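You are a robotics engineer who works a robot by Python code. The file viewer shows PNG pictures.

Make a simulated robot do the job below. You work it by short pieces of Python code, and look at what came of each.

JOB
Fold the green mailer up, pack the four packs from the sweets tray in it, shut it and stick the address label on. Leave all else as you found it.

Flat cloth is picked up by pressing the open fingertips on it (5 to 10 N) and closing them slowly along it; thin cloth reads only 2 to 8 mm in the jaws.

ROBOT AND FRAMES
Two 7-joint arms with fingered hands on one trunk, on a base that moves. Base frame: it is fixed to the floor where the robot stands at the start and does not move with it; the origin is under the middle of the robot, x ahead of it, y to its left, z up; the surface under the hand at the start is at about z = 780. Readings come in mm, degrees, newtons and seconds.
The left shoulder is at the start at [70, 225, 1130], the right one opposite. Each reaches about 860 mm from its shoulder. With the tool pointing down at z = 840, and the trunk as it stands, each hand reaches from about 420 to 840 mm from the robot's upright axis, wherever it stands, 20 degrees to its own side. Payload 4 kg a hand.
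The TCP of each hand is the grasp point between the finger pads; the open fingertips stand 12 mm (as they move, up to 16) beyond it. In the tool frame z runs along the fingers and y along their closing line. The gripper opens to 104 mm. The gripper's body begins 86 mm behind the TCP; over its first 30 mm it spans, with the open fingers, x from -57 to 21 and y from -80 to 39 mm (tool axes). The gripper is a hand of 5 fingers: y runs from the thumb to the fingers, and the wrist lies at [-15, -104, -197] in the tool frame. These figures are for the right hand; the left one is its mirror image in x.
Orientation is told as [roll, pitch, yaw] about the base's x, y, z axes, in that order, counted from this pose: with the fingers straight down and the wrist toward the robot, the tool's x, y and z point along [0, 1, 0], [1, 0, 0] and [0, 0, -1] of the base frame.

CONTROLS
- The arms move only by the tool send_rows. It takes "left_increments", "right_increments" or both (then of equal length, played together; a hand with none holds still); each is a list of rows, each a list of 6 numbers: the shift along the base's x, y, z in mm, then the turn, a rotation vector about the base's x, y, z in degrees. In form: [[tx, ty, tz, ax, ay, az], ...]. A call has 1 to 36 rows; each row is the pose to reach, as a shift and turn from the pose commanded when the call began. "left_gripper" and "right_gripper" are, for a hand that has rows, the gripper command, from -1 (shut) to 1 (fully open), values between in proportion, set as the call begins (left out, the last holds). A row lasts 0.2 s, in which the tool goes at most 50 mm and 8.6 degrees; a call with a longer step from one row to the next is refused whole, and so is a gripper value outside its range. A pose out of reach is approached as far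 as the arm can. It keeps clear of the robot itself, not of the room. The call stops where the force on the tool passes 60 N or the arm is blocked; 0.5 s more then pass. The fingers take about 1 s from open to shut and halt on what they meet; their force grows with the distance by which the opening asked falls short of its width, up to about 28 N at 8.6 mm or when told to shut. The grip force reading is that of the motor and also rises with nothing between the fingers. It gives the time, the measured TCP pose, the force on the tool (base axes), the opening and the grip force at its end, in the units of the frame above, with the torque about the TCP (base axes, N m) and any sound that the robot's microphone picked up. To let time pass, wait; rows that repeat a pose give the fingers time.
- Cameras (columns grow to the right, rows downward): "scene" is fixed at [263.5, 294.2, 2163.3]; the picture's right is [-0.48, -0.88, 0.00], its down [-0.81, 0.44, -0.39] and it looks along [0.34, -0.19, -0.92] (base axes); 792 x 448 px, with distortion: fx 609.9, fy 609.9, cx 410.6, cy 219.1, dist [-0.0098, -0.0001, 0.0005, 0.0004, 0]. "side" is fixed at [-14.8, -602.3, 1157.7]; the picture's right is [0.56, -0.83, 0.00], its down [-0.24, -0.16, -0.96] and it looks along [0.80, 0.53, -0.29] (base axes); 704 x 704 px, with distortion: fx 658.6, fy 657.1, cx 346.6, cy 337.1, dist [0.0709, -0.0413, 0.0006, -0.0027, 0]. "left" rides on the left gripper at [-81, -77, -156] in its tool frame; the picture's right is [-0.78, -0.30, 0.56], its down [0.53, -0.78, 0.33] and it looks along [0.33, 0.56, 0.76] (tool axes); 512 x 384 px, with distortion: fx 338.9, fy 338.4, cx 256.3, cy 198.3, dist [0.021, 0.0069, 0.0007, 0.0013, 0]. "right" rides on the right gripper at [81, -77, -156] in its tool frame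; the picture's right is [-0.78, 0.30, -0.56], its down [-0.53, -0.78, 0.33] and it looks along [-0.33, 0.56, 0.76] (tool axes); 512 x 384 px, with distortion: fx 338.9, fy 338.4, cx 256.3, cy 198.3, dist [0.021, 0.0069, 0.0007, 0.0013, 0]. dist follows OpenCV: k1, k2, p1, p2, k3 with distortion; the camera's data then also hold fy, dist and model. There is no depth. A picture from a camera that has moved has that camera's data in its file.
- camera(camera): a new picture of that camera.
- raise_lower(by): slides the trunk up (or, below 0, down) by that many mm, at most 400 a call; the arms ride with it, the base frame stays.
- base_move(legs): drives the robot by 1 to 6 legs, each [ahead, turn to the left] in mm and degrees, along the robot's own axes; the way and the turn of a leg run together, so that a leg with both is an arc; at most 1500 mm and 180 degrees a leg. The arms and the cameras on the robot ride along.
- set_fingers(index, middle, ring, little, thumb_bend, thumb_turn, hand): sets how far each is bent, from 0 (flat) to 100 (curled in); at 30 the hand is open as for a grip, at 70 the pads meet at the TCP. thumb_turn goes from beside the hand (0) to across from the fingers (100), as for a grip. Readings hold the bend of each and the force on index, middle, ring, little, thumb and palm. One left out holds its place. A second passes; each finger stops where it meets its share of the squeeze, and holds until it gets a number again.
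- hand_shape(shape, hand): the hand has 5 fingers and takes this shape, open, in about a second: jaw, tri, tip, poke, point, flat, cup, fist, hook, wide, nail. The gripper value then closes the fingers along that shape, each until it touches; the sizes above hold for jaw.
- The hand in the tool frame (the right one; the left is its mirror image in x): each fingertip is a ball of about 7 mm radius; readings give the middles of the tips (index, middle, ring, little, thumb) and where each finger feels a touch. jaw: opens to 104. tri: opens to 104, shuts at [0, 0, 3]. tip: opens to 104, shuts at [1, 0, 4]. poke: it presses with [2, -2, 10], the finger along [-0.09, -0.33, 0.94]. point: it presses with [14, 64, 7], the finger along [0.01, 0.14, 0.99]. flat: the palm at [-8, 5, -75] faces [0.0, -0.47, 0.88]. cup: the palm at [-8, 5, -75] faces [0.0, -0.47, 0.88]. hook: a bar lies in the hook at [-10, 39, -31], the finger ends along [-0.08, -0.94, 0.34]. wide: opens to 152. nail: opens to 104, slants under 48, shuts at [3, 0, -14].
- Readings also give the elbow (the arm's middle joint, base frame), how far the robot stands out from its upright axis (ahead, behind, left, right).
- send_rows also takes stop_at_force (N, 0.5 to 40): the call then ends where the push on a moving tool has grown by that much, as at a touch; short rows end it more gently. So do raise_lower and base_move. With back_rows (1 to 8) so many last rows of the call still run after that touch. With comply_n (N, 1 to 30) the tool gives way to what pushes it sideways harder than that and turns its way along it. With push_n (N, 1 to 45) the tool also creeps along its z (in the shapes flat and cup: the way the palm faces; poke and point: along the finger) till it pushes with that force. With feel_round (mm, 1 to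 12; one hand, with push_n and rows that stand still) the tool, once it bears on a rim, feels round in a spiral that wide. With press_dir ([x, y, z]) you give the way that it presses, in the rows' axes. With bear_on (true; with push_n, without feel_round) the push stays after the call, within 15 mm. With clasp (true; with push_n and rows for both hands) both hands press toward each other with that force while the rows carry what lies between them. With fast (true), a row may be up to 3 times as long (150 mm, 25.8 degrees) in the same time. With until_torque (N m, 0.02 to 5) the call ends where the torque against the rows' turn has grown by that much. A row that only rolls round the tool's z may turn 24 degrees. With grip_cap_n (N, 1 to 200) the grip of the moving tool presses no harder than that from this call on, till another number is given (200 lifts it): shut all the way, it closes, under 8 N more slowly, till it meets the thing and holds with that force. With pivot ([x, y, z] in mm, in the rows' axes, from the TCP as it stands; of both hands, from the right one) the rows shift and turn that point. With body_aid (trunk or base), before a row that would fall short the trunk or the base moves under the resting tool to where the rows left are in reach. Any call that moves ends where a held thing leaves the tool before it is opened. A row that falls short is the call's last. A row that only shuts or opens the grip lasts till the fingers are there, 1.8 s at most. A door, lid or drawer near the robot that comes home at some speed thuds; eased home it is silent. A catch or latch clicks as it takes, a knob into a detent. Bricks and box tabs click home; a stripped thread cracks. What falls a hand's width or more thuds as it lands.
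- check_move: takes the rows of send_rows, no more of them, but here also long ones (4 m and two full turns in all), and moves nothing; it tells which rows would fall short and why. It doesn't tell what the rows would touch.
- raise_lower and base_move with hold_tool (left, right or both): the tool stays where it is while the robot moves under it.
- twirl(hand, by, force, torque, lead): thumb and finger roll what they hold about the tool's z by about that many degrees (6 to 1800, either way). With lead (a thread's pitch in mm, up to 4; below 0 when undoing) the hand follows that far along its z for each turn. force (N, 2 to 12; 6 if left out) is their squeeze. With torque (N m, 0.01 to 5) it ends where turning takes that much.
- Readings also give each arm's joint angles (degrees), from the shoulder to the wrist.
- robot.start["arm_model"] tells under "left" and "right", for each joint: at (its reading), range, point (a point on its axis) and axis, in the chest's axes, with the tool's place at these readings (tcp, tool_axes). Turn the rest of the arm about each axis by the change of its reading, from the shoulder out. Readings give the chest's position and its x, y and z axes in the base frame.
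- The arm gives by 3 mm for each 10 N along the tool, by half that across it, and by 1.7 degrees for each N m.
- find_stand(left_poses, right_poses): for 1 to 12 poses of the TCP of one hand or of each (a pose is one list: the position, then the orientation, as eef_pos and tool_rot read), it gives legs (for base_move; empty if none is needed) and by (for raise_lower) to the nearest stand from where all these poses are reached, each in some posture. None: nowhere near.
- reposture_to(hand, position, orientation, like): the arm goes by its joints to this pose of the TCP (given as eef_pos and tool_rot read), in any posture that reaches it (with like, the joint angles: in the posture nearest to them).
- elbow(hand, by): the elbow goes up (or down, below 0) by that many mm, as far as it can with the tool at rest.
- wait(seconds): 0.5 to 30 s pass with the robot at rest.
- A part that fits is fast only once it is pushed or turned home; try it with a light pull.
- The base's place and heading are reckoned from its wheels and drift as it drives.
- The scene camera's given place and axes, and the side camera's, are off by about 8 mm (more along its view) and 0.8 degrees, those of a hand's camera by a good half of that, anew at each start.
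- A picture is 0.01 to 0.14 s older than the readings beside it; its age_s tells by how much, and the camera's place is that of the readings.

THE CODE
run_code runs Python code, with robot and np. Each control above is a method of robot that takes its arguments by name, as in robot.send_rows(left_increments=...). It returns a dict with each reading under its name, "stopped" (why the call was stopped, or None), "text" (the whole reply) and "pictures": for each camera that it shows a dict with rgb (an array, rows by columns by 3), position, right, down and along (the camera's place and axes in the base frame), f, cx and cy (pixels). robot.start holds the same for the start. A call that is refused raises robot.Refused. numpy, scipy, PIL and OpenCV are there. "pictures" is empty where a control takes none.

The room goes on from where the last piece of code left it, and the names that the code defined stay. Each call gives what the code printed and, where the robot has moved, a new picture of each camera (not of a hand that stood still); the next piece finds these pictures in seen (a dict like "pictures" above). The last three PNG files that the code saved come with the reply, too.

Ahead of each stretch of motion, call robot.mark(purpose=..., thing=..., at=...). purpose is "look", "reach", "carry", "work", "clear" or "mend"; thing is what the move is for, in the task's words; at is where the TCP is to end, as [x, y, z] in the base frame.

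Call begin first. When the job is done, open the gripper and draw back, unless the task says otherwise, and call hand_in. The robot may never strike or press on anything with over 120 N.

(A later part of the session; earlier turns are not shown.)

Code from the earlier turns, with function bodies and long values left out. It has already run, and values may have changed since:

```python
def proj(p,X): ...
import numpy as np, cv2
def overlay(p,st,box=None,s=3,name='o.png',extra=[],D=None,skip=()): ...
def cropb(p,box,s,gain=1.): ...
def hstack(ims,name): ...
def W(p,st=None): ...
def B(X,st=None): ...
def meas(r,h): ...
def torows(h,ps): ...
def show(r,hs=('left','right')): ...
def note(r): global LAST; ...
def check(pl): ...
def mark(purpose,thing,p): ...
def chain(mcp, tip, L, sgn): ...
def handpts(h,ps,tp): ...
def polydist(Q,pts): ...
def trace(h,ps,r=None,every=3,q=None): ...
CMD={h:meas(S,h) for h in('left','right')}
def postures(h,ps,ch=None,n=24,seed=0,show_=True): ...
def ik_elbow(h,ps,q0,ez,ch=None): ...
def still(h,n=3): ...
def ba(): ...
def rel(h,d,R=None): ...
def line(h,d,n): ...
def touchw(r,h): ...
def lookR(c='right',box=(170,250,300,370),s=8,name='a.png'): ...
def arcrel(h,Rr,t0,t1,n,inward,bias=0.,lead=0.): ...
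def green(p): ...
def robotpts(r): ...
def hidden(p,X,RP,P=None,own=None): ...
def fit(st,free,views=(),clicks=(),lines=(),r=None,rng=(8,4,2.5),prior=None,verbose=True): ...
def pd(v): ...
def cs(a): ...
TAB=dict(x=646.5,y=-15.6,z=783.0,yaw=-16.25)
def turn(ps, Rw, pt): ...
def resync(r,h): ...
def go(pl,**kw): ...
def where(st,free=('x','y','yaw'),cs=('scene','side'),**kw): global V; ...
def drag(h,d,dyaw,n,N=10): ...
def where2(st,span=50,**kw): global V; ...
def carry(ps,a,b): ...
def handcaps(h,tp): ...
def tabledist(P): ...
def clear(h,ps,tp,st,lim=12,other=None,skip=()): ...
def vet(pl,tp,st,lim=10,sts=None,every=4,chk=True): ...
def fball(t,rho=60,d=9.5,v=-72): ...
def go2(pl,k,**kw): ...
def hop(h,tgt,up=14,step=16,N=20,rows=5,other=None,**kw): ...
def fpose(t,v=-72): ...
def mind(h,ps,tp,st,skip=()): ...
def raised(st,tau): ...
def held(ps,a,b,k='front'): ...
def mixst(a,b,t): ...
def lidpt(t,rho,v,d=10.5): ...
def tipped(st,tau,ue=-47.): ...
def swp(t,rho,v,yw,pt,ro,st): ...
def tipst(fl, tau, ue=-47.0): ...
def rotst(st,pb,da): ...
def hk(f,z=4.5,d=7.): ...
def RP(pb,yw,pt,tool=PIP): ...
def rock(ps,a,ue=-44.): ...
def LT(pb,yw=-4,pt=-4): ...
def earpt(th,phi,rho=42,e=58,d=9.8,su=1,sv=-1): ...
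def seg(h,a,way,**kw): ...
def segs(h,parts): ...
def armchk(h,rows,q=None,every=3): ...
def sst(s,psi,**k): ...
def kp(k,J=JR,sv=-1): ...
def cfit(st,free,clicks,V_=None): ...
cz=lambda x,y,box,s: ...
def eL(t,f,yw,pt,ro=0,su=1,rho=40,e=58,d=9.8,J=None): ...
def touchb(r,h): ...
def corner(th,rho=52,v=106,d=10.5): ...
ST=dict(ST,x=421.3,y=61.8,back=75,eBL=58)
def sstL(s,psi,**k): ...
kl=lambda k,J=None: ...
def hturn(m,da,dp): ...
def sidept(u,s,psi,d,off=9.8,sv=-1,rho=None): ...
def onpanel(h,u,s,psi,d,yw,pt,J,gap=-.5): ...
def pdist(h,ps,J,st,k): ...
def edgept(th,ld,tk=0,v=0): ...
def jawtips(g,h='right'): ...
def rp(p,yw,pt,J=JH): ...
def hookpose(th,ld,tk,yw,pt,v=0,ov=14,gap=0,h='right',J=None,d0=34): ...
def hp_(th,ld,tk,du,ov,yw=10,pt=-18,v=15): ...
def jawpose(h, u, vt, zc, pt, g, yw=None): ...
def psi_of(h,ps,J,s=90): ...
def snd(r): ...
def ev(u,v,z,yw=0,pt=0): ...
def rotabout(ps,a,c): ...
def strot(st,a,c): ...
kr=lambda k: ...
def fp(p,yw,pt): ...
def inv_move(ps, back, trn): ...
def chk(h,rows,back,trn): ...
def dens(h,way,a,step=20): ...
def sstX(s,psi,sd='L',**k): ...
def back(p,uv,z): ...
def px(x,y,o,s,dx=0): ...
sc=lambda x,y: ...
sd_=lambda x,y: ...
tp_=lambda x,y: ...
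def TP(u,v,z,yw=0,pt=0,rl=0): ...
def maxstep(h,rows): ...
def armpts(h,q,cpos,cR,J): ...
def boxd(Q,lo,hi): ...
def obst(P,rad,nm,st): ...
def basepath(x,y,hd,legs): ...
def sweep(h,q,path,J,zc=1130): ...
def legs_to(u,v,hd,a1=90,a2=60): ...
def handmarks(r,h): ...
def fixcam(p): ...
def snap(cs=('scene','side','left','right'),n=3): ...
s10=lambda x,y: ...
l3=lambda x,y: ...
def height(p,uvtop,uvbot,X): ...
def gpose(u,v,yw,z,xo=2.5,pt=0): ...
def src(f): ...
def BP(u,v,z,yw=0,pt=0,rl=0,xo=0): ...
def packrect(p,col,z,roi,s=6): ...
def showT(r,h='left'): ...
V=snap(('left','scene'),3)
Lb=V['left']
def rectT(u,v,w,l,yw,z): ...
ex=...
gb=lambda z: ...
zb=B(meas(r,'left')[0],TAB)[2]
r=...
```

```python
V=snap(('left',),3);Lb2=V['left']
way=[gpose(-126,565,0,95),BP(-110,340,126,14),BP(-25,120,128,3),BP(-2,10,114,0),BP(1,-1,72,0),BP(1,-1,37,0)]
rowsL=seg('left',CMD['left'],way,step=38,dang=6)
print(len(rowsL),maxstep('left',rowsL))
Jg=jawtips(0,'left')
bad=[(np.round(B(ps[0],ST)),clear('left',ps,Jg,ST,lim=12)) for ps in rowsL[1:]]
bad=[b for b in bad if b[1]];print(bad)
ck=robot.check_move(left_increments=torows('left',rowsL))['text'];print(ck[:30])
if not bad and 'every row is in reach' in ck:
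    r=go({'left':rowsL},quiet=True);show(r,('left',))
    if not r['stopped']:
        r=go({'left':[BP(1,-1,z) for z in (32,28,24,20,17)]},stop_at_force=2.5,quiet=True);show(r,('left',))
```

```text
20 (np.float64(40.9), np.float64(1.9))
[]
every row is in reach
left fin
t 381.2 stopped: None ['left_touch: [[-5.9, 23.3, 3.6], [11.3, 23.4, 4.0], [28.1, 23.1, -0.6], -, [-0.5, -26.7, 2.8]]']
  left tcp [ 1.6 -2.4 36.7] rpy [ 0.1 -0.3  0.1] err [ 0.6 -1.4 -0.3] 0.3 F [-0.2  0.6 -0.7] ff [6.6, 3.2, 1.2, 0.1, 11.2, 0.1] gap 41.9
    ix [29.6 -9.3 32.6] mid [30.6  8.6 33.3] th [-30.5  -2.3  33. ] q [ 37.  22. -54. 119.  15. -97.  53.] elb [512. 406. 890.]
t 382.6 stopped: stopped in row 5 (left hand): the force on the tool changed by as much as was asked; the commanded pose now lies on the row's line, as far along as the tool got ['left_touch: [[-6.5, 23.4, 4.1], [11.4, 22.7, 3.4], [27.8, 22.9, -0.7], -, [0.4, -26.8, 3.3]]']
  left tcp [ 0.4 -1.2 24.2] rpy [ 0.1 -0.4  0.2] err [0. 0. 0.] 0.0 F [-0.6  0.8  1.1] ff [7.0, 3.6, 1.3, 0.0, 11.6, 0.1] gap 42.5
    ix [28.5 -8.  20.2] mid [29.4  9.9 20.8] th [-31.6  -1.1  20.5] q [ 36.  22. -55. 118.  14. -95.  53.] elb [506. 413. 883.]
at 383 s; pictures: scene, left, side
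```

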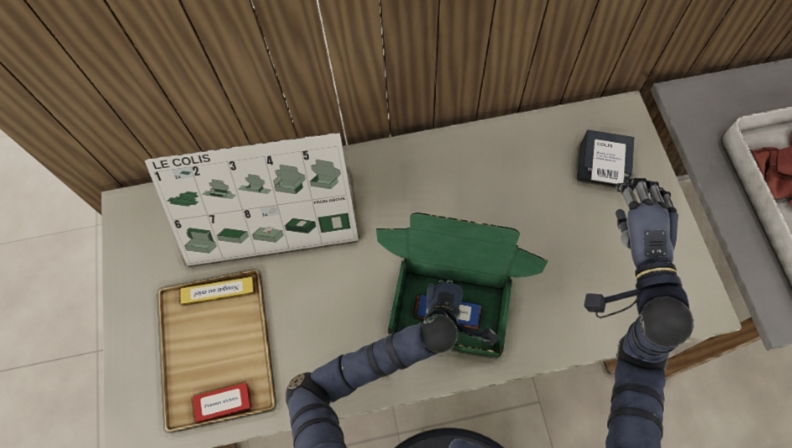

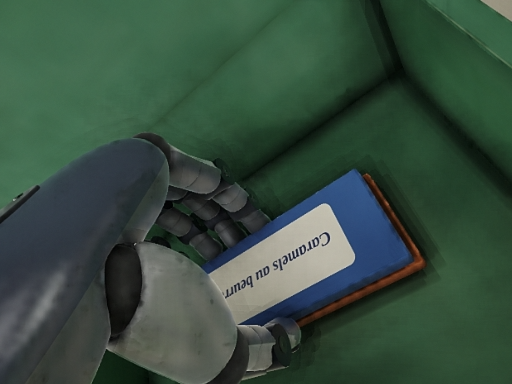

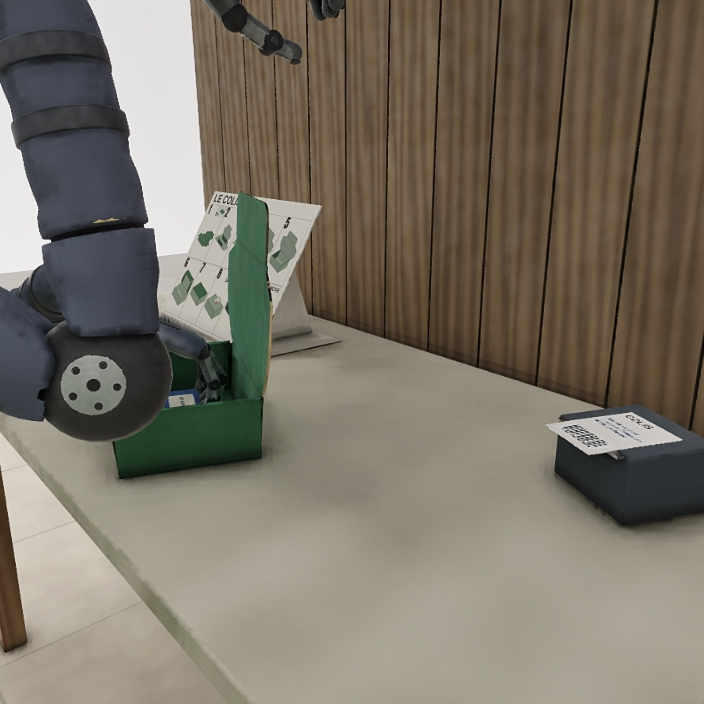

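```python
V=snap(('scene',),5);Sg=V['scene'];print(packrect(Sg,'red',10,(150,260,290,435)))
# brightness profile across the front rim at the thumb's place
from scipy.ndimage import map_coordinates
for v in (540,575,610,670):
    us=np.arange(-252,-228,1.5);uv=proj(Sg,np.array([W([u,v,12.5],TAB) for u in us]))
    print(v,[int(x) for x in map_coordinates(Sg['rgb'][...,1].astype(float),[uv[:,1],uv[:,0]],order=3)])
print(us)
gr=lambda ut,z:gpose(ut+41.9,577.5+41.9*np.sin(np.radians(2.9)),2.9,z)
way=[BP(1,-1,55),BP(-6,6,102),BP(-25,110,118,3),BP(-130,320,118,14),gpose(-196,555,0,92),gr(-239,40)]
rowsL=seg('left',BP(0.5,-1,26),way,step=40,dang=6)
Jg=jawtips(.3,'left')
bad=[(np.round(B(ps[0],ST)),clear('left',ps,Jg,ST,lim=10)) for ps in rowsL]
bad=[b for b in bad if b[1]];print(bad)
ck=robot.check_move(left_increments=torows('left',rowsL))['text'];print(ck[:30])
if not bad and 'every row is in reach' in ck:
    mark('clear','blue pack',BP(1,-1,55)[0])
    r=go({'left':[BP(0.5,-1,25),BP(0.5,-1,26)]},left_gripper=0.3,quiet=True)
    mark('reach','red pack',gr(-239,23)[0])
    r=go({'left':rowsL},quiet=True);showT(r,'left')
```

```text
[-208.4  577.8   56.2  120.4    3.3]
540 [109, 81, 66, 82, 112, 114, 78, 41, 20, 14, 14, 22, 38, 54, 58, 55]
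575 [107, 92, 95, 106, 121, 122, 78, 28, 7, 16, 36, 51, 56, 55, 55, 70]
610 [99, 75, 72, 91, 107, 96, 59, 20, 12, 32, 55, 57, 52, 55, 81, 132]
670 [79, 63, 95, 146, 164, 132, 97, 91, 107, 124, 132, 137, 141, 140, 137, 134]
[-252.  -250.5 -249.  -247.5 -246.  -244.5 -243.  -241.5 -240.  -238.5 -237.  -235.5 -234.  -232.5 -231.  -229.5]
[]
every row is in reach
left fin
left TAB tcp [-196.3  579.    39.6] F [-0.6  0.1  0.3] gap 69.6 ff [0.1, 0.0, 0.0, 0.0, 0.0, 0.1] tips [[-155.1, 575.1, 34.4], [-155.2, 592.3, 34.8], [-238.2, 576.5, 37.2]] touch None None []
at 388 s; pictures: scene, left, side
```

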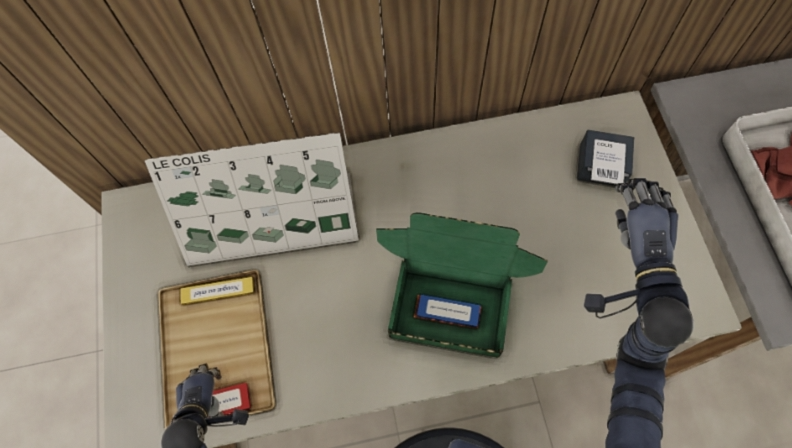

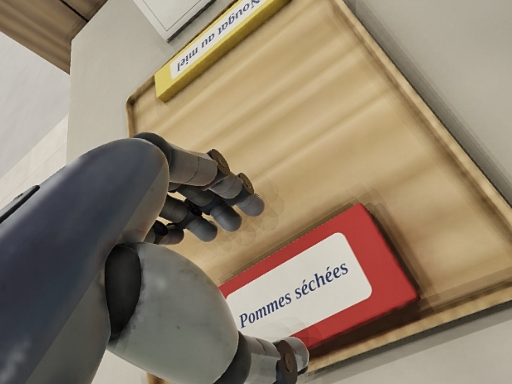

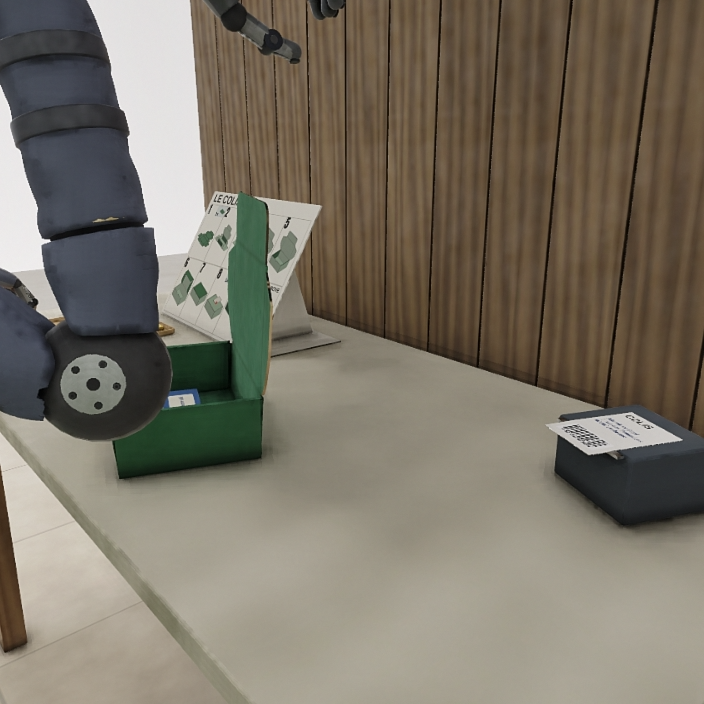

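```python
V=snap(('left',),3);Lr=V['left']
ex=[rectT(-208.4,577.8,56.2,120.4,3.3,13.5),np.array([W([-243,v,12],TAB) for v in (470,520,580,640)]),np.array([W([-247.5,v,12],TAB) for v in (470,520,580,640)]),W([-239.5,575,13],TAB)]
overlay(Lr,None,(180,170,512,384),4,'a.png',ex)
```

```text
at 388 s; pictures: a.png
```

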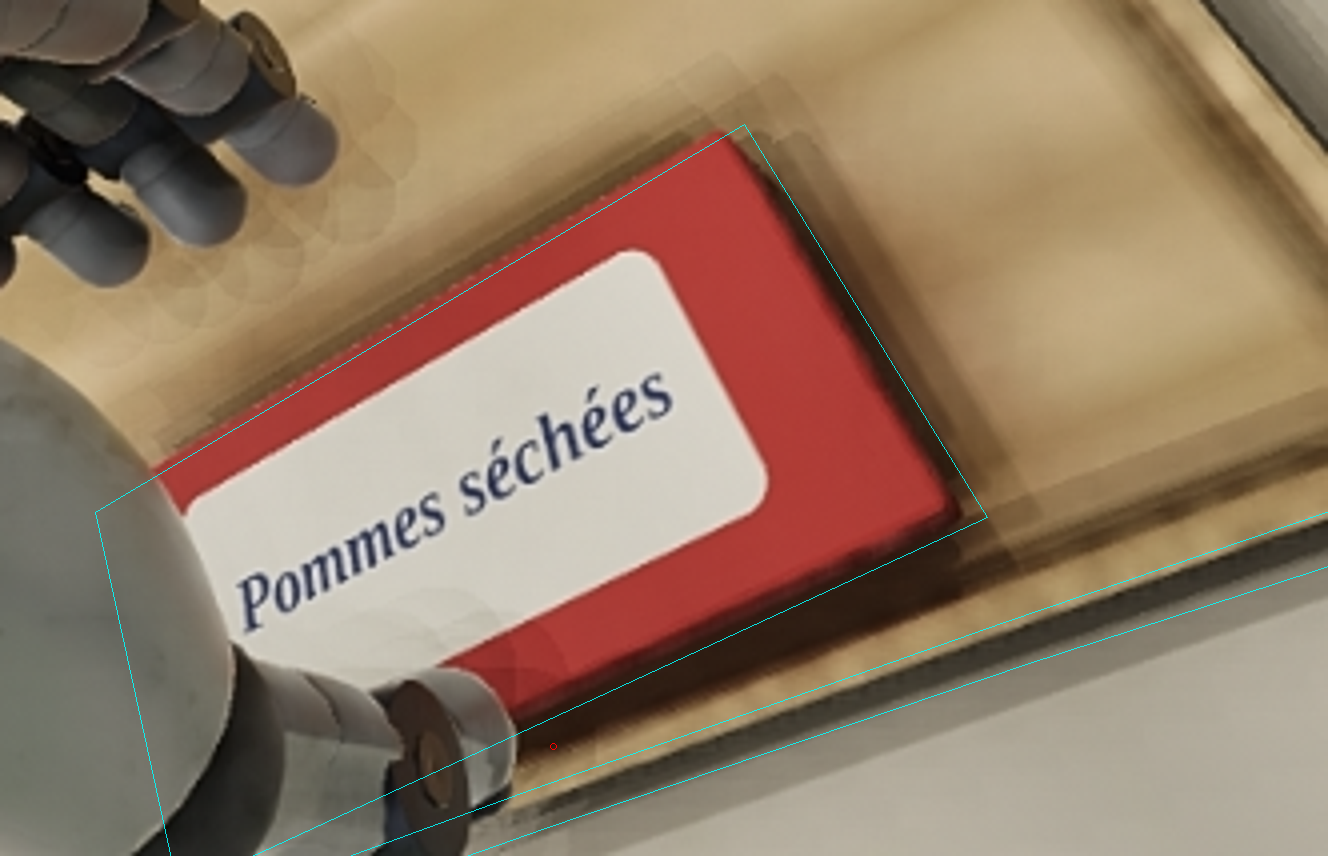

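```python
r=go({'left':[gr(-239.5,z) for z in (33,28,25,22,19)]},stop_at_force=2.5,quiet=True);showT(r)
```

```text
left TAB tcp [-196.8  576.6   19. ] F [0.  0.3 2.6] gap 69.7 ff [0.0, 0.0, 0.0, 0.0, 2.1, 0.0] tips [[-155.6, 572.7, 13.8], [-155.8, 589.8, 14.2], [-238.7, 576.4, 16.6]] touch [None, None, None, None, [-3.2, -46.2, 10.5]] None []
at 389 s; pictures: scene, left, side
```

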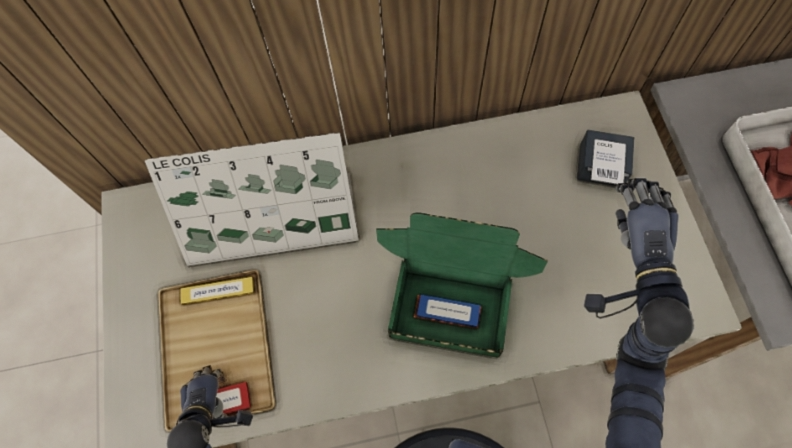

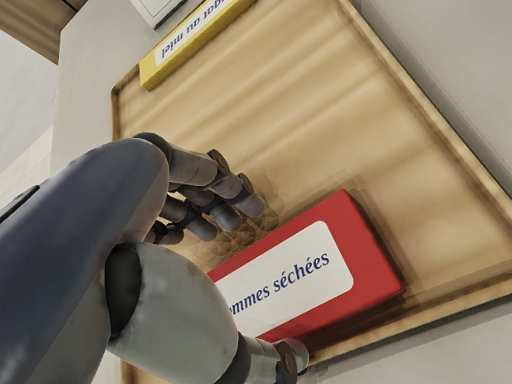

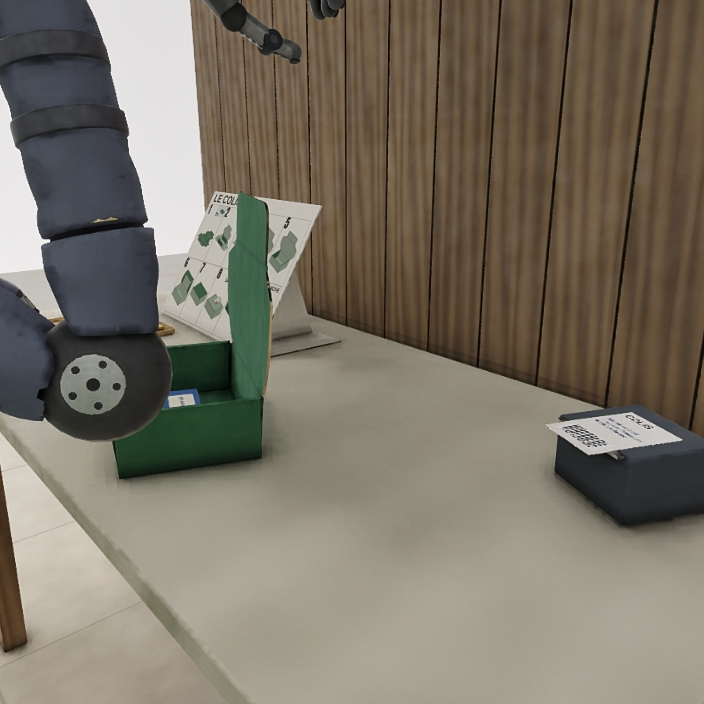

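```python
r=go({'left':[gr(-236,19),gr(-232.5,17.5),gr(-229,15),gr(-226,13)]},stop_at_force=8,quiet=True);showT(r)
if not r['stopped']:
    r=go({'left':[CMD['left']]},left_gripper=-1,grip_cap_n=12,quiet=True);showT(r)
    if r['left_finger forces'][4]>7:
        mark('carry','red pack',BP(0,0,37)[0])
        r=go({'left':[gr(-226,20),gr(-226,32),gr(-226,52)]},quiet=True);showT(r)
```

```text
left TAB tcp [-186.5  576.5   16.6] F [-0.5 -0.2  0.2] gap 70.2 ff [0.1, 0.1, 0.0, 0.1, 0.1, 0.0] tips [[-145.3, 572.7, 11.4], [-145.4, 589.8, 11.9], [-227.8, 575.1, 14.1]] touch None stopped in row 4 (left hand): the force on the tool changed by as much as was asked; the commanded pose now lies on the row's line, as far along as the tool got []
at 391 s; pictures: scene, left, side
```

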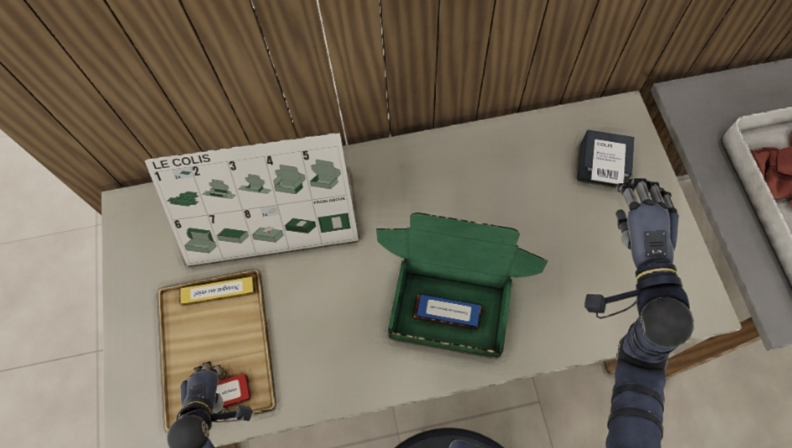

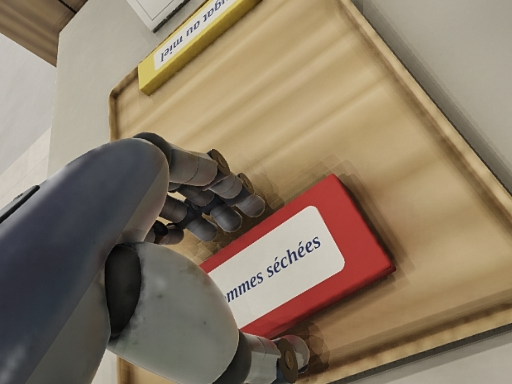

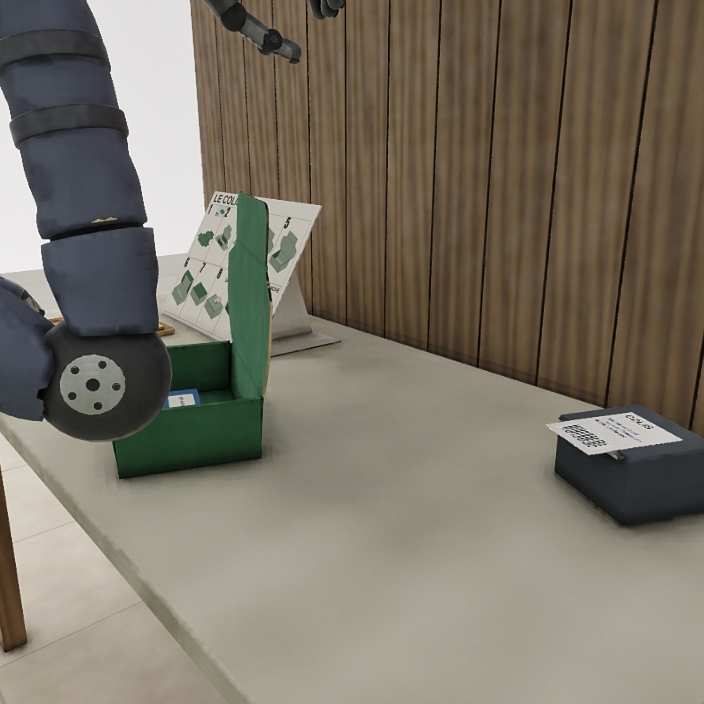

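```python
V=snap(('scene','left'),3)
hstack([cropb(Sg,(140,255,300,440),4),cropb(V['scene'],(140,255,300,440),4)],'a.png')
r=go({'left':[gr(-226,14.5),gr(-225.5,13.2)]},stop_at_force=4,quiet=True);showT(r)
r=go({'left':[CMD['left']]},left_gripper=-1,grip_cap_n=12,quiet=True);showT(r)
if r['left_finger forces'][4]>7:
    mark('carry','red pack',BP(0,0,37)[0])
    r=go({'left':[gr(-225.5,20),gr(-225.5,32),gr(-225.5,52)]},quiet=True);showT(r)
```

```text
resynced left
left TAB tcp [-186.7  578.4   14. ] F [-0.4  0.1  0.1] gap 68.2 ff [0.0, 1.0, 0.1, 0.0, 0.0, 0.1] tips [[-145.5, 574.5, 9.2], [-147.1, 591.4, 10.0], [-228.5, 576.3, 11.1]] touch [None, [7.7, 40.0, 12.0], None, None, None] None []
left TAB tcp [-186.4  578.4   14. ] F [-0.2  0.2  1.2] gap 52.7 ff [2.5, 0.3, 0.1, 0.0, 1.6, 0.1] tips [[-153.8, 574.6, 10.9], [-153.4, 591.1, 9.9], [-222.5, 576.7, 11.2]] touch [[-7.9, 31.1, 7.6], None, None, None, [0.6, -28.1, 2.4]] None []
at 393 s; pictures: scene, left, side, a.png
```

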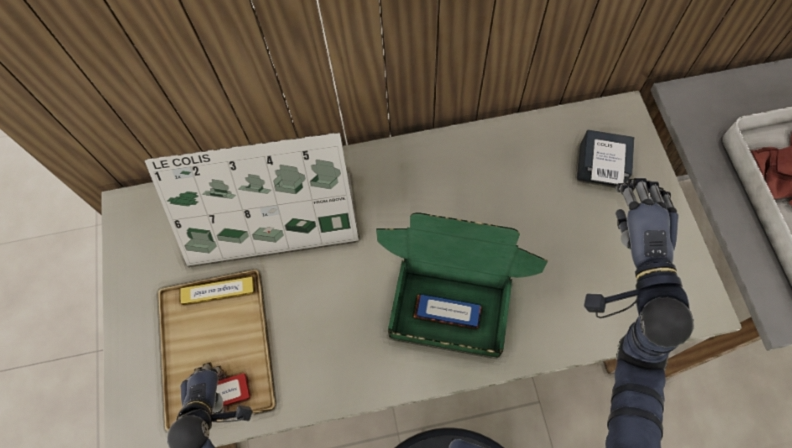

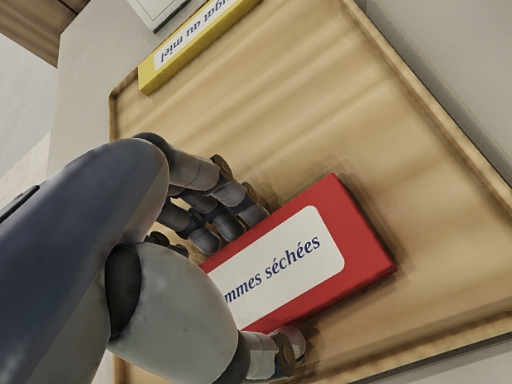

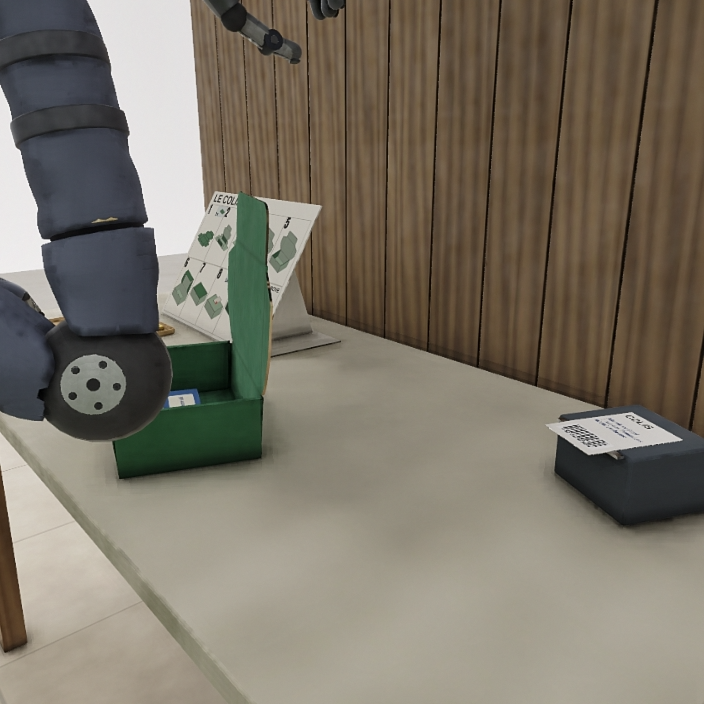

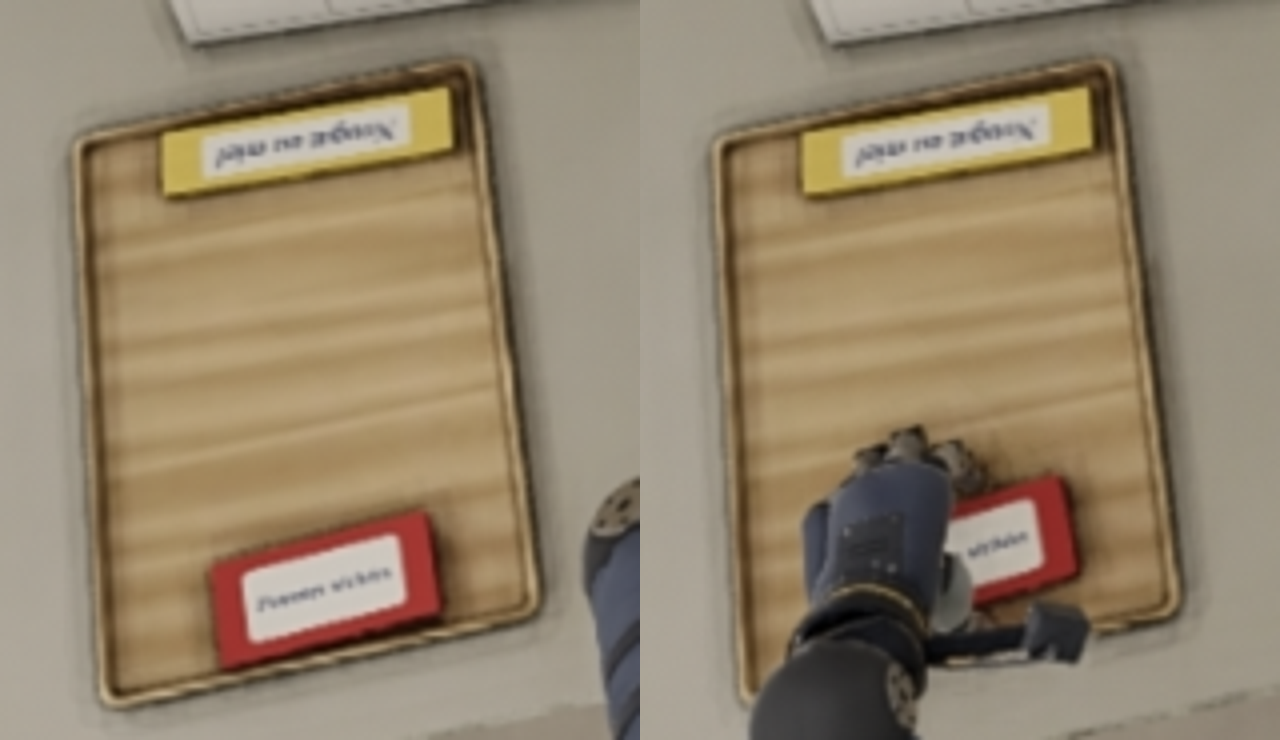

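```python
r=go({'left':[CMD['left']]*2},left_gripper=-1,grip_cap_n=12,quiet=True);showT(r)
if r['left_finger forces'][4]>7:
    mark('carry','red pack',BP(0,0,39)[0])
    r=go({'left':[gr(-228,21),gr(-228,33),gr(-227,54)]},quiet=True);showT(r)
```

```text
left TAB tcp [-186.5  578.3   13.7] F [ 0.3 -0.2  1.4] gap 49.3 ff [7.5, 3.8, 1.2, 0.1, 11.0, 0.0] tips [[-154.1, 573.9, 10.1], [-155.3, 591.8, 10.0], [-218.9, 576.5, 11.0]] touch [[-7.3, 28.8, 6.0], [11.4, 27.0, 4.4], [27.0, 26.0, 0.1], None, [0.6, -27.3, 3.3]] None []
left TAB tcp [-183.4  574.9   53.1] F [ 0.1 -0.5 -0.7] gap 48.8 ff [6.7, 3.7, 1.0, 0.0, 11.4, 0.0] tips [[-151.0, 570.6, 49.6], [-153.4, 588.5, 49.2], [-217.4, 573.7, 50.1]] touch [[-5.6, 27.3, 4.1], [10.4, 26.6, 4.2], [26.5, 25.1, 0.1], None, [-0.4, -29.5, 2.4]] None []
at 395 s; pictures: scene, left, side
```

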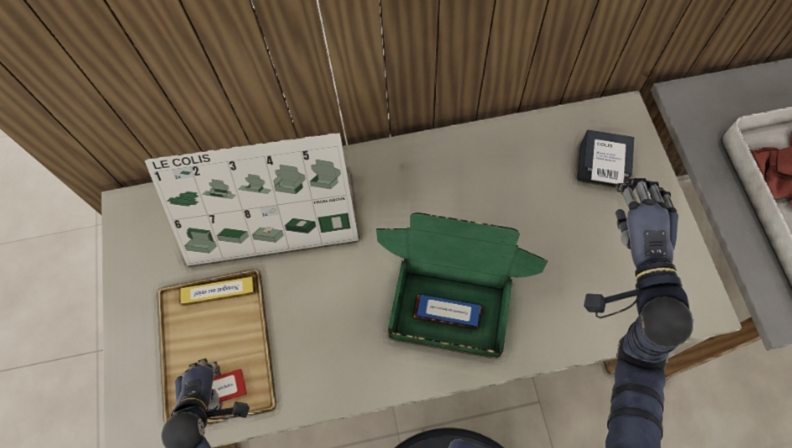

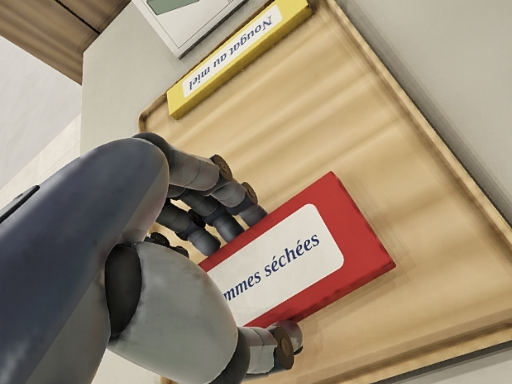

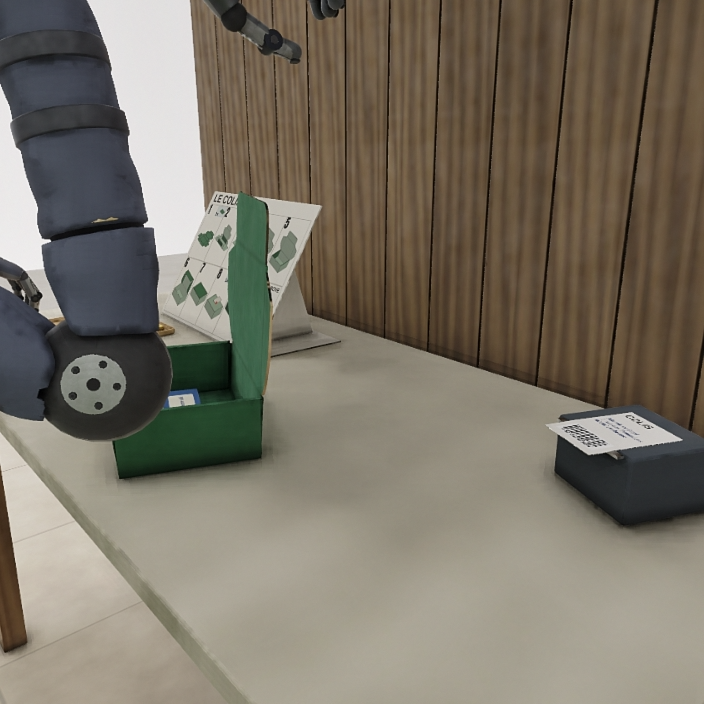

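```python
way=[gpose(-183,555,0,97),BP(-125,320,126,14),BP(-25,120,128,3),BP(-2,10,114,0),BP(0,-1,78,-1),BP(0,-1,49,-1)]
rowsL=seg('left',CMD['left'],way,step=38,dang=6)
print(len(rowsL),maxstep('left',rowsL))
Jg=jawtips(0,'left')
bad=[(np.round(B(ps[0],ST)),clear('left',ps,Jg,ST,lim=12)) for ps in rowsL[1:]]
bad=[b for b in bad if b[1]];print(bad)
ck=robot.check_move(left_increments=torows('left',rowsL))['text'];print(ck[:30])
if not bad and 'every row is in reach' in ck:
    r=go({'left':rowsL},quiet=True);show(r,('left',))
    if not r['stopped']:
        r=go({'left':[BP(0,-1,z,-1) for z in (44,40,36,32,29)]},stop_at_force=2.2,quiet=True);show(r,('left',))
V=snap(('scene',),5);Sg=V['scene']
for v in (490,530,570,610,645,680):
    us=np.arange(26,90,2.);uv=proj(Sg,np.array([W([u,v,12],TAB) for u in us]))
    print(v,[int(x) for x in map_coordinates(Sg['rgb'][...,1].astype(float),[uv[:,1],uv[:,0]],order=3)])
print(us)
```

```text
20 (np.float64(40.4), np.float64(2.0))
[]
every row is in reach
left fin
t 399.1 stopped: None ['left_touch: [[-7.0, 29.4, 4.2], [11.2, 27.0, 4.0], [27.9, 26.5, -0.3], -, [-0.2, -28.4, 3.5]]']
  left tcp [ 2.1 -1.5 48.3] rpy [-0.1 -0.3 -1.2] err [ 2.1 -0.5 -0.7] 0.4 F [0.2 0.1 0.2] ff [6.6, 3.7, 1.0, 0.0, 11.4, 0.1] gap 48.9
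    ix [34.1 -8.2 44.9] mid [34.7  7.7 43.4] th [-31.   -1.4  44.9] q [ 38.  22. -54. 120.  17. -97.  52.] elb [516. 406. 893.]
t 400.6 stopped: stopped in row 5 (left hand): the force on the tool changed by as much as was asked; the commanded pose now lies on the row's line, as far along as the tool got ['left_touch: [[-6.5, 27.5, 3.6], [11.5, 27.9, 3.7], [27.5, 25.5, 0.2], -, [-0.8, -27.5, 3.5]]']
  left tcp [ 0.9 -1.6 35.8] rpy [-0.1 -0.2 -1.2] err [ 0.  -0.   0.6] 0.1 F [ 0.1 -0.2  2. ] ff [6.7, 3.9, 1.0, 0.1, 11.4, 0.1] gap 48.9
    ix [32.9 -8.3 32.3] mid [33.5  7.6 30.8] th [-32.2  -1.9  32.7] q [ 37.  22. -54. 119.  16. -96.  52.] elb [516. 409. 889.]
490 [61, 76, 130, 170, 171, 169, 169, 168, 167, 166, 167, 168, 169, 169, 169, 169, 168, 167, 167, 168, 157, 110, 57, 42, 44, 59, 72, 87, 112, 100, 90, 104]
530 [72, 75, 111, 155, 169, 177, 189, 192, 187, 186, 165, 143, 144, 151, 172, 189, 193, 195, 192, 178, 162, 130, 74, 36, 32, 48, 67, 89, 104, 95, 93, 114]
570 [89, 75, 91, 135, 165, 175, 186, 193, 194, 194, 194, 188, 179, 172, 181, 196, 195, 194, 193, 185, 178, 167, 111, 54, 40, 60, 81, 111, 111, 93, 96, 117]
610 [97, 71, 73, 109, 150, 167, 172, 186, 194, 187, 177, 166, 146, 130, 132, 153, 185, 195, 194, 190, 177, 170, 133, 73, 36, 45, 63, 93, 106, 94, 103, 117]
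645 [121, 96, 66, 64, 114, 174, 175, 171, 170, 169, 170, 169, 169, 170, 171, 172, 171, 171, 171, 171, 170, 172, 174, 122, 60, 56, 92, 113, 107, 102, 114, 122]
680 [149, 147, 147, 147, 146, 143, 138, 132, 129, 125, 123, 125, 129, 132, 137, 141, 141, 138, 135, 130, 124, 116, 102, 80, 72, 87, 116, 139, 118, 104, 118, 132]
[26. 28. 30. 32. 34. 36. 38. 40. 42. 44. 46. 48. 50. 52. 54. 56. 58. 60. 62. 64. 66. 68. 70. 72. 74. 76. 78. 80. 82. 84. 86. 88.]
at 401 s; pictures: scene, left, side
```

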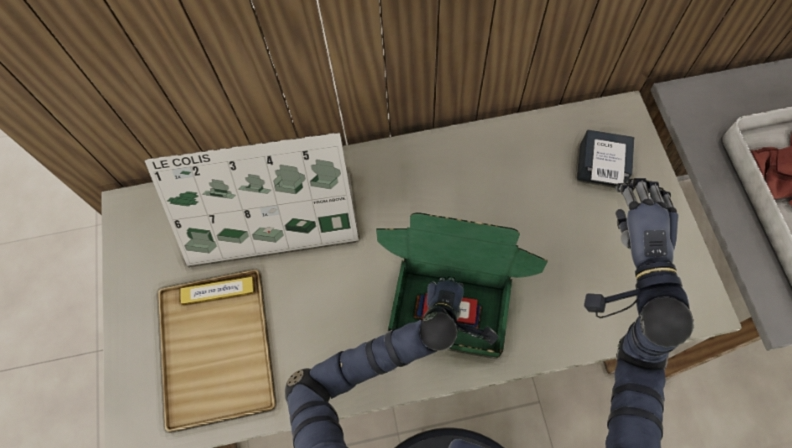

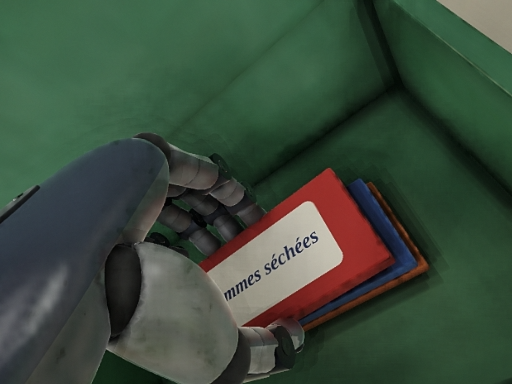

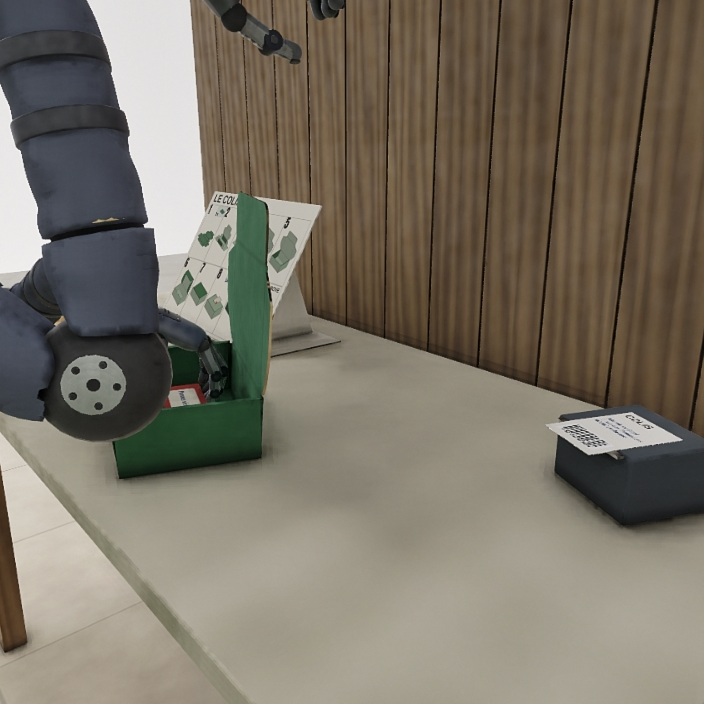

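```python
print(jawtips(-.05,'left').round(1).tolist())
gy=lambda uf,z:gpose(uf-31,567.5+31*np.sin(np.radians(2)),-2,z)
way=[BP(1,-1,62,-1),BP(-6,6,104),BP(-25,110,118,3),BP(-60,300,120,12),gpose(25,530,-4,100),gy(77,44)]
rowsL=seg('left',BP(1,-1.5,37.5,-1),way,step=40,dang=6)
Jg=jawtips(.25,'left')
bad=[(np.round(B(ps[0],ST)),clear('left',ps,Jg,ST,lim=10)) for ps in rowsL]
bad=[b for b in bad if b[1]];print(bad)
for ps in rowsL[-8:]:
    P,rad,nm=handpts('left',ps,Jg);Pt=np.array([B(p,TAB) for p in P]);i=(Pt[:,0]+rad-0.45*Pt[:,2]).argmax();print(B(ps[0],TAB).round(),nm[i],Pt[i].round(),rad[i])
ck=robot.check_move(left_increments=torows('left',rowsL))['text'];print(ck[:30])
if not bad and 'every row is in reach' in ck:
    mark('clear','red pack',BP(1,-1,62)[0])
    r=go({'left':[BP(1,-1.5,36.5,-1),BP(1,-1.5,37.5,-1)]},left_gripper=0.25,quiet=True)
    mark('reach','yellow pack',gy(77,21)[0])
    r=go({'left':rowsL},quiet=True);showT(r,'left')
V=snap(('left',),3);Ly=V['left']
ex=[rectT(50.2,567.5,38,169,-2,15),np.array([W([79,v,9],TAB) for v in (470,520,580,640)]),np.array([W([83,v,9],TAB) for v in (470,520,580,640)])]
overlay(Ly,None,(150,40,512,384),3,'a.png',ex)
```

```text
[[-5.7, 31.0, 3.5], [11.1, 30.8, 4.3], [26.3, 31.6, 0.8], [43.5, 35.0, -11.2], [0.3, -32.8, 3.5]]
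[]
[-31. 396. 118.] ringM [ 18. 415. 132.] 9.0
[-17. 433. 116.] ringM [ 32. 453. 130.] 9.0
[ -2. 468. 112.] ringM [ 46. 489. 126.] 9.0
[ 12. 500. 107.] midP [ 69. 505. 143.] 9.5
[ 25. 528. 100.] midP [ 82. 534. 136.] 9.5
[ 35. 548.  82.] midP [ 92. 555. 118.] 9.5
[ 41. 559.  62.] midP [ 98. 567.  98.] 9.5
[ 46. 566.  44.] midP [103. 574.  80.] 9.5
every row is in reach
left fin
left TAB tcp [ 47.9 564.1  43.1] F [ 0.4 -0.1  0. ] gap 65.5 ff [0.0, 0.0, 0.0, 0.0, 0.0, 0.1] tips [[86.9, 557.0, 39.2], [88.8, 574.0, 38.2], [7.9, 565.6, 39.7]] touch None None []
at 406 s; pictures: scene, left, side, a.png
```

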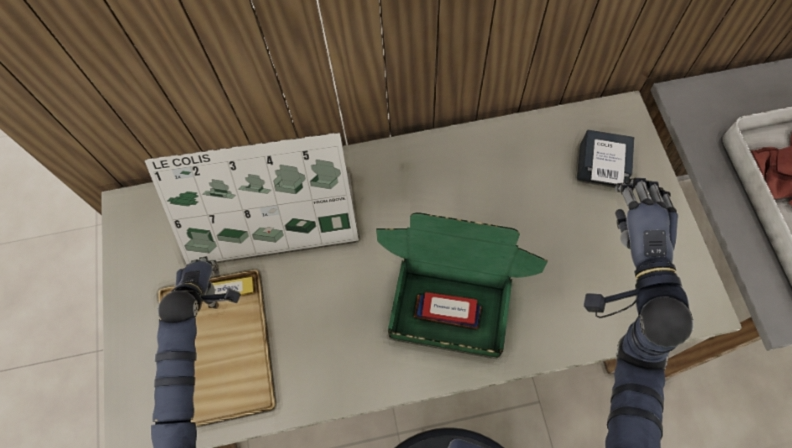

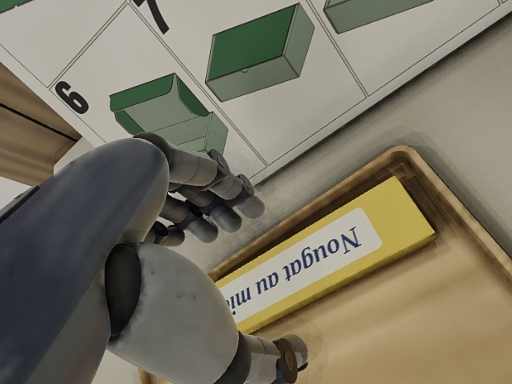

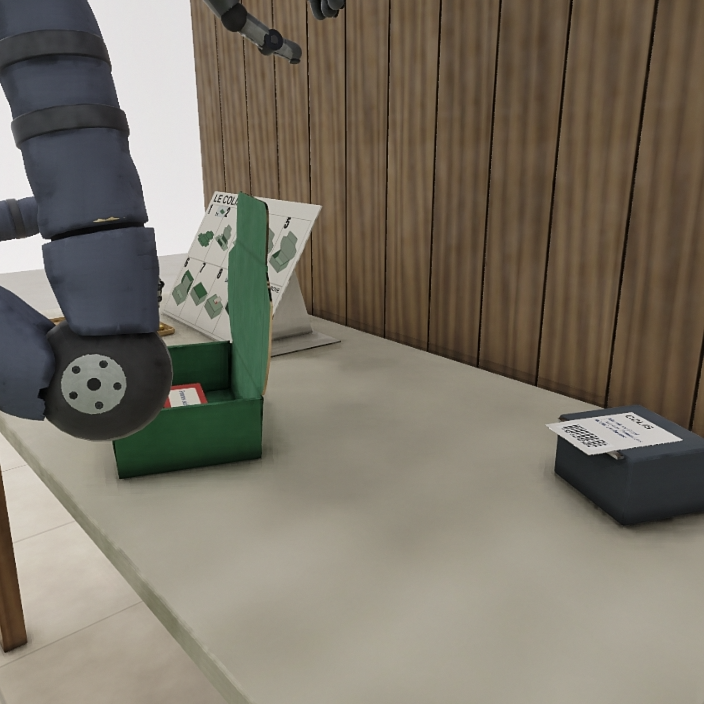

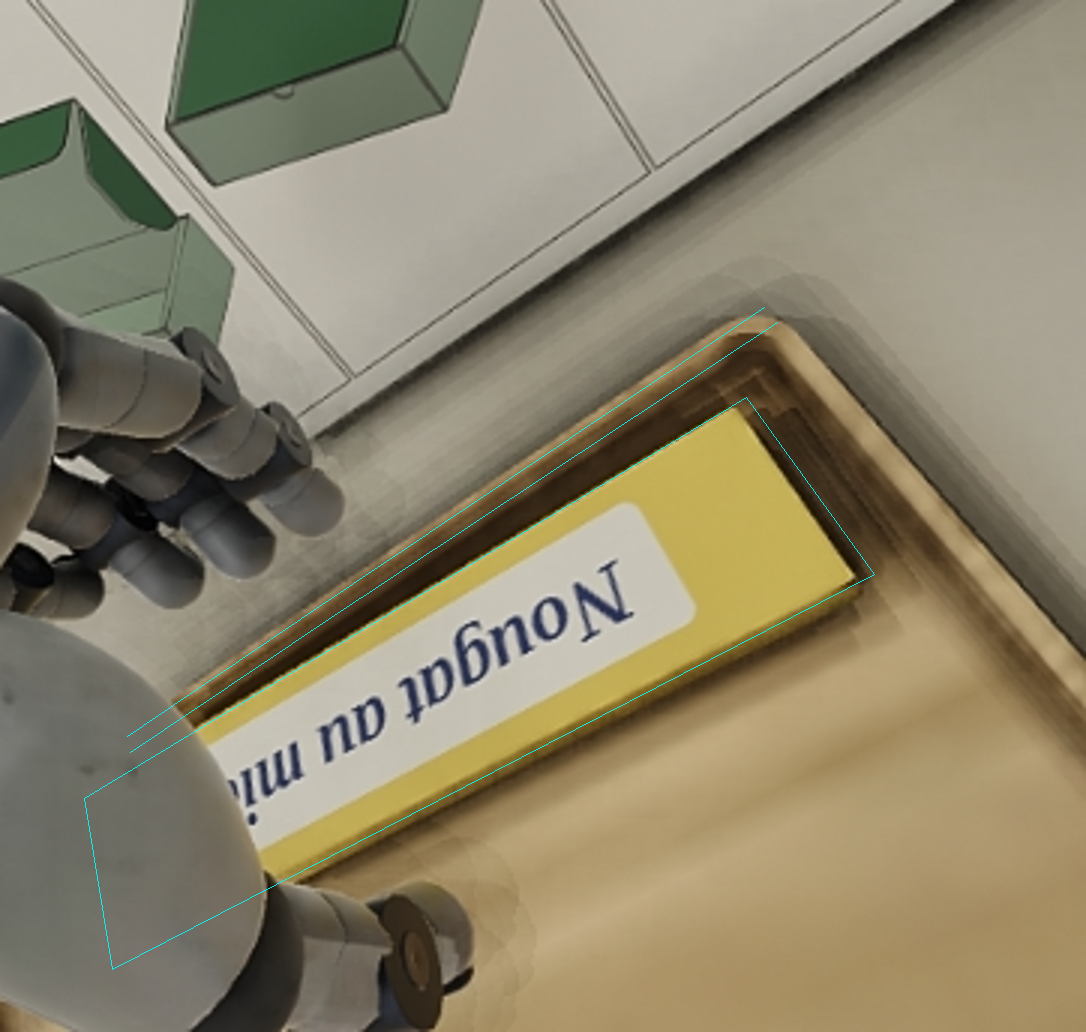

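```python
r=go({'left':[gy(77.5,37),gy(77.5,29),gy(77.5,22.5),gy(74,21.5),gy(70.5,18.5),gy(67.5,15.5),gy(66.5,14)]},left_gripper=-0.05,stop_at_force=7,quiet=True);showT(r)
if not r['stopped']:
    r=go({'left':[CMD['left']]*4},left_gripper=-1,grip_cap_n=12,quiet=True);showT(r)
    if r['left_finger forces'][4]>7:
        mark('carry','yellow pack',BP(0,0,49)[0])
        r=go({'left':[gy(66,21),gy(65,33),gy(62,54)]},quiet=True);showT(r)
```

```text
left TAB tcp [ 36.8 566.4  13.4] F [ 0.9 -0.5  0.6] gap 49.1 ff [0.1, 0.2, 0.1, 0.0, 0.1, 0.0] tips [[68.5, 559.6, 10.2], [68.5, 575.5, 9.8], [4.4, 567.6, 10.4]] touch None None []
left TAB tcp [ 37.  566.4  13.6] F [ 0.  -0.6  0.7] gap 31.6 ff [7.1, 3.1, 1.6, 0.0, 11.7, 0.0] tips [[60.0, 559.9, 8.7], [60.3, 576.9, 9.8], [13.1, 565.5, 10.2]] touch [[-5.7, 17.4, 3.7], [11.3, 18.3, 4.7], [27.8, 17.5, 1.5], None, [-0.7, -20.2, 3.2]] None []
left TAB tcp [ 31.6 565.8  54.9] F [ 0.1  0.  -1.5] gap 30.8 ff [6.9, 3.1, 1.7, 0.0, 11.8, 0.0] tips [[54.7, 559.3, 50.0], [54.9, 576.3, 51.1], [6.1, 565.8, 51.8]] touch [[-6.5, 18.1, 4.8], [10.9, 18.0, 4.3], [26.4, 17.7, 2.1], None, [0.1, -19.6, 3.1]] None []
at 411 s; pictures: scene, left, side
```

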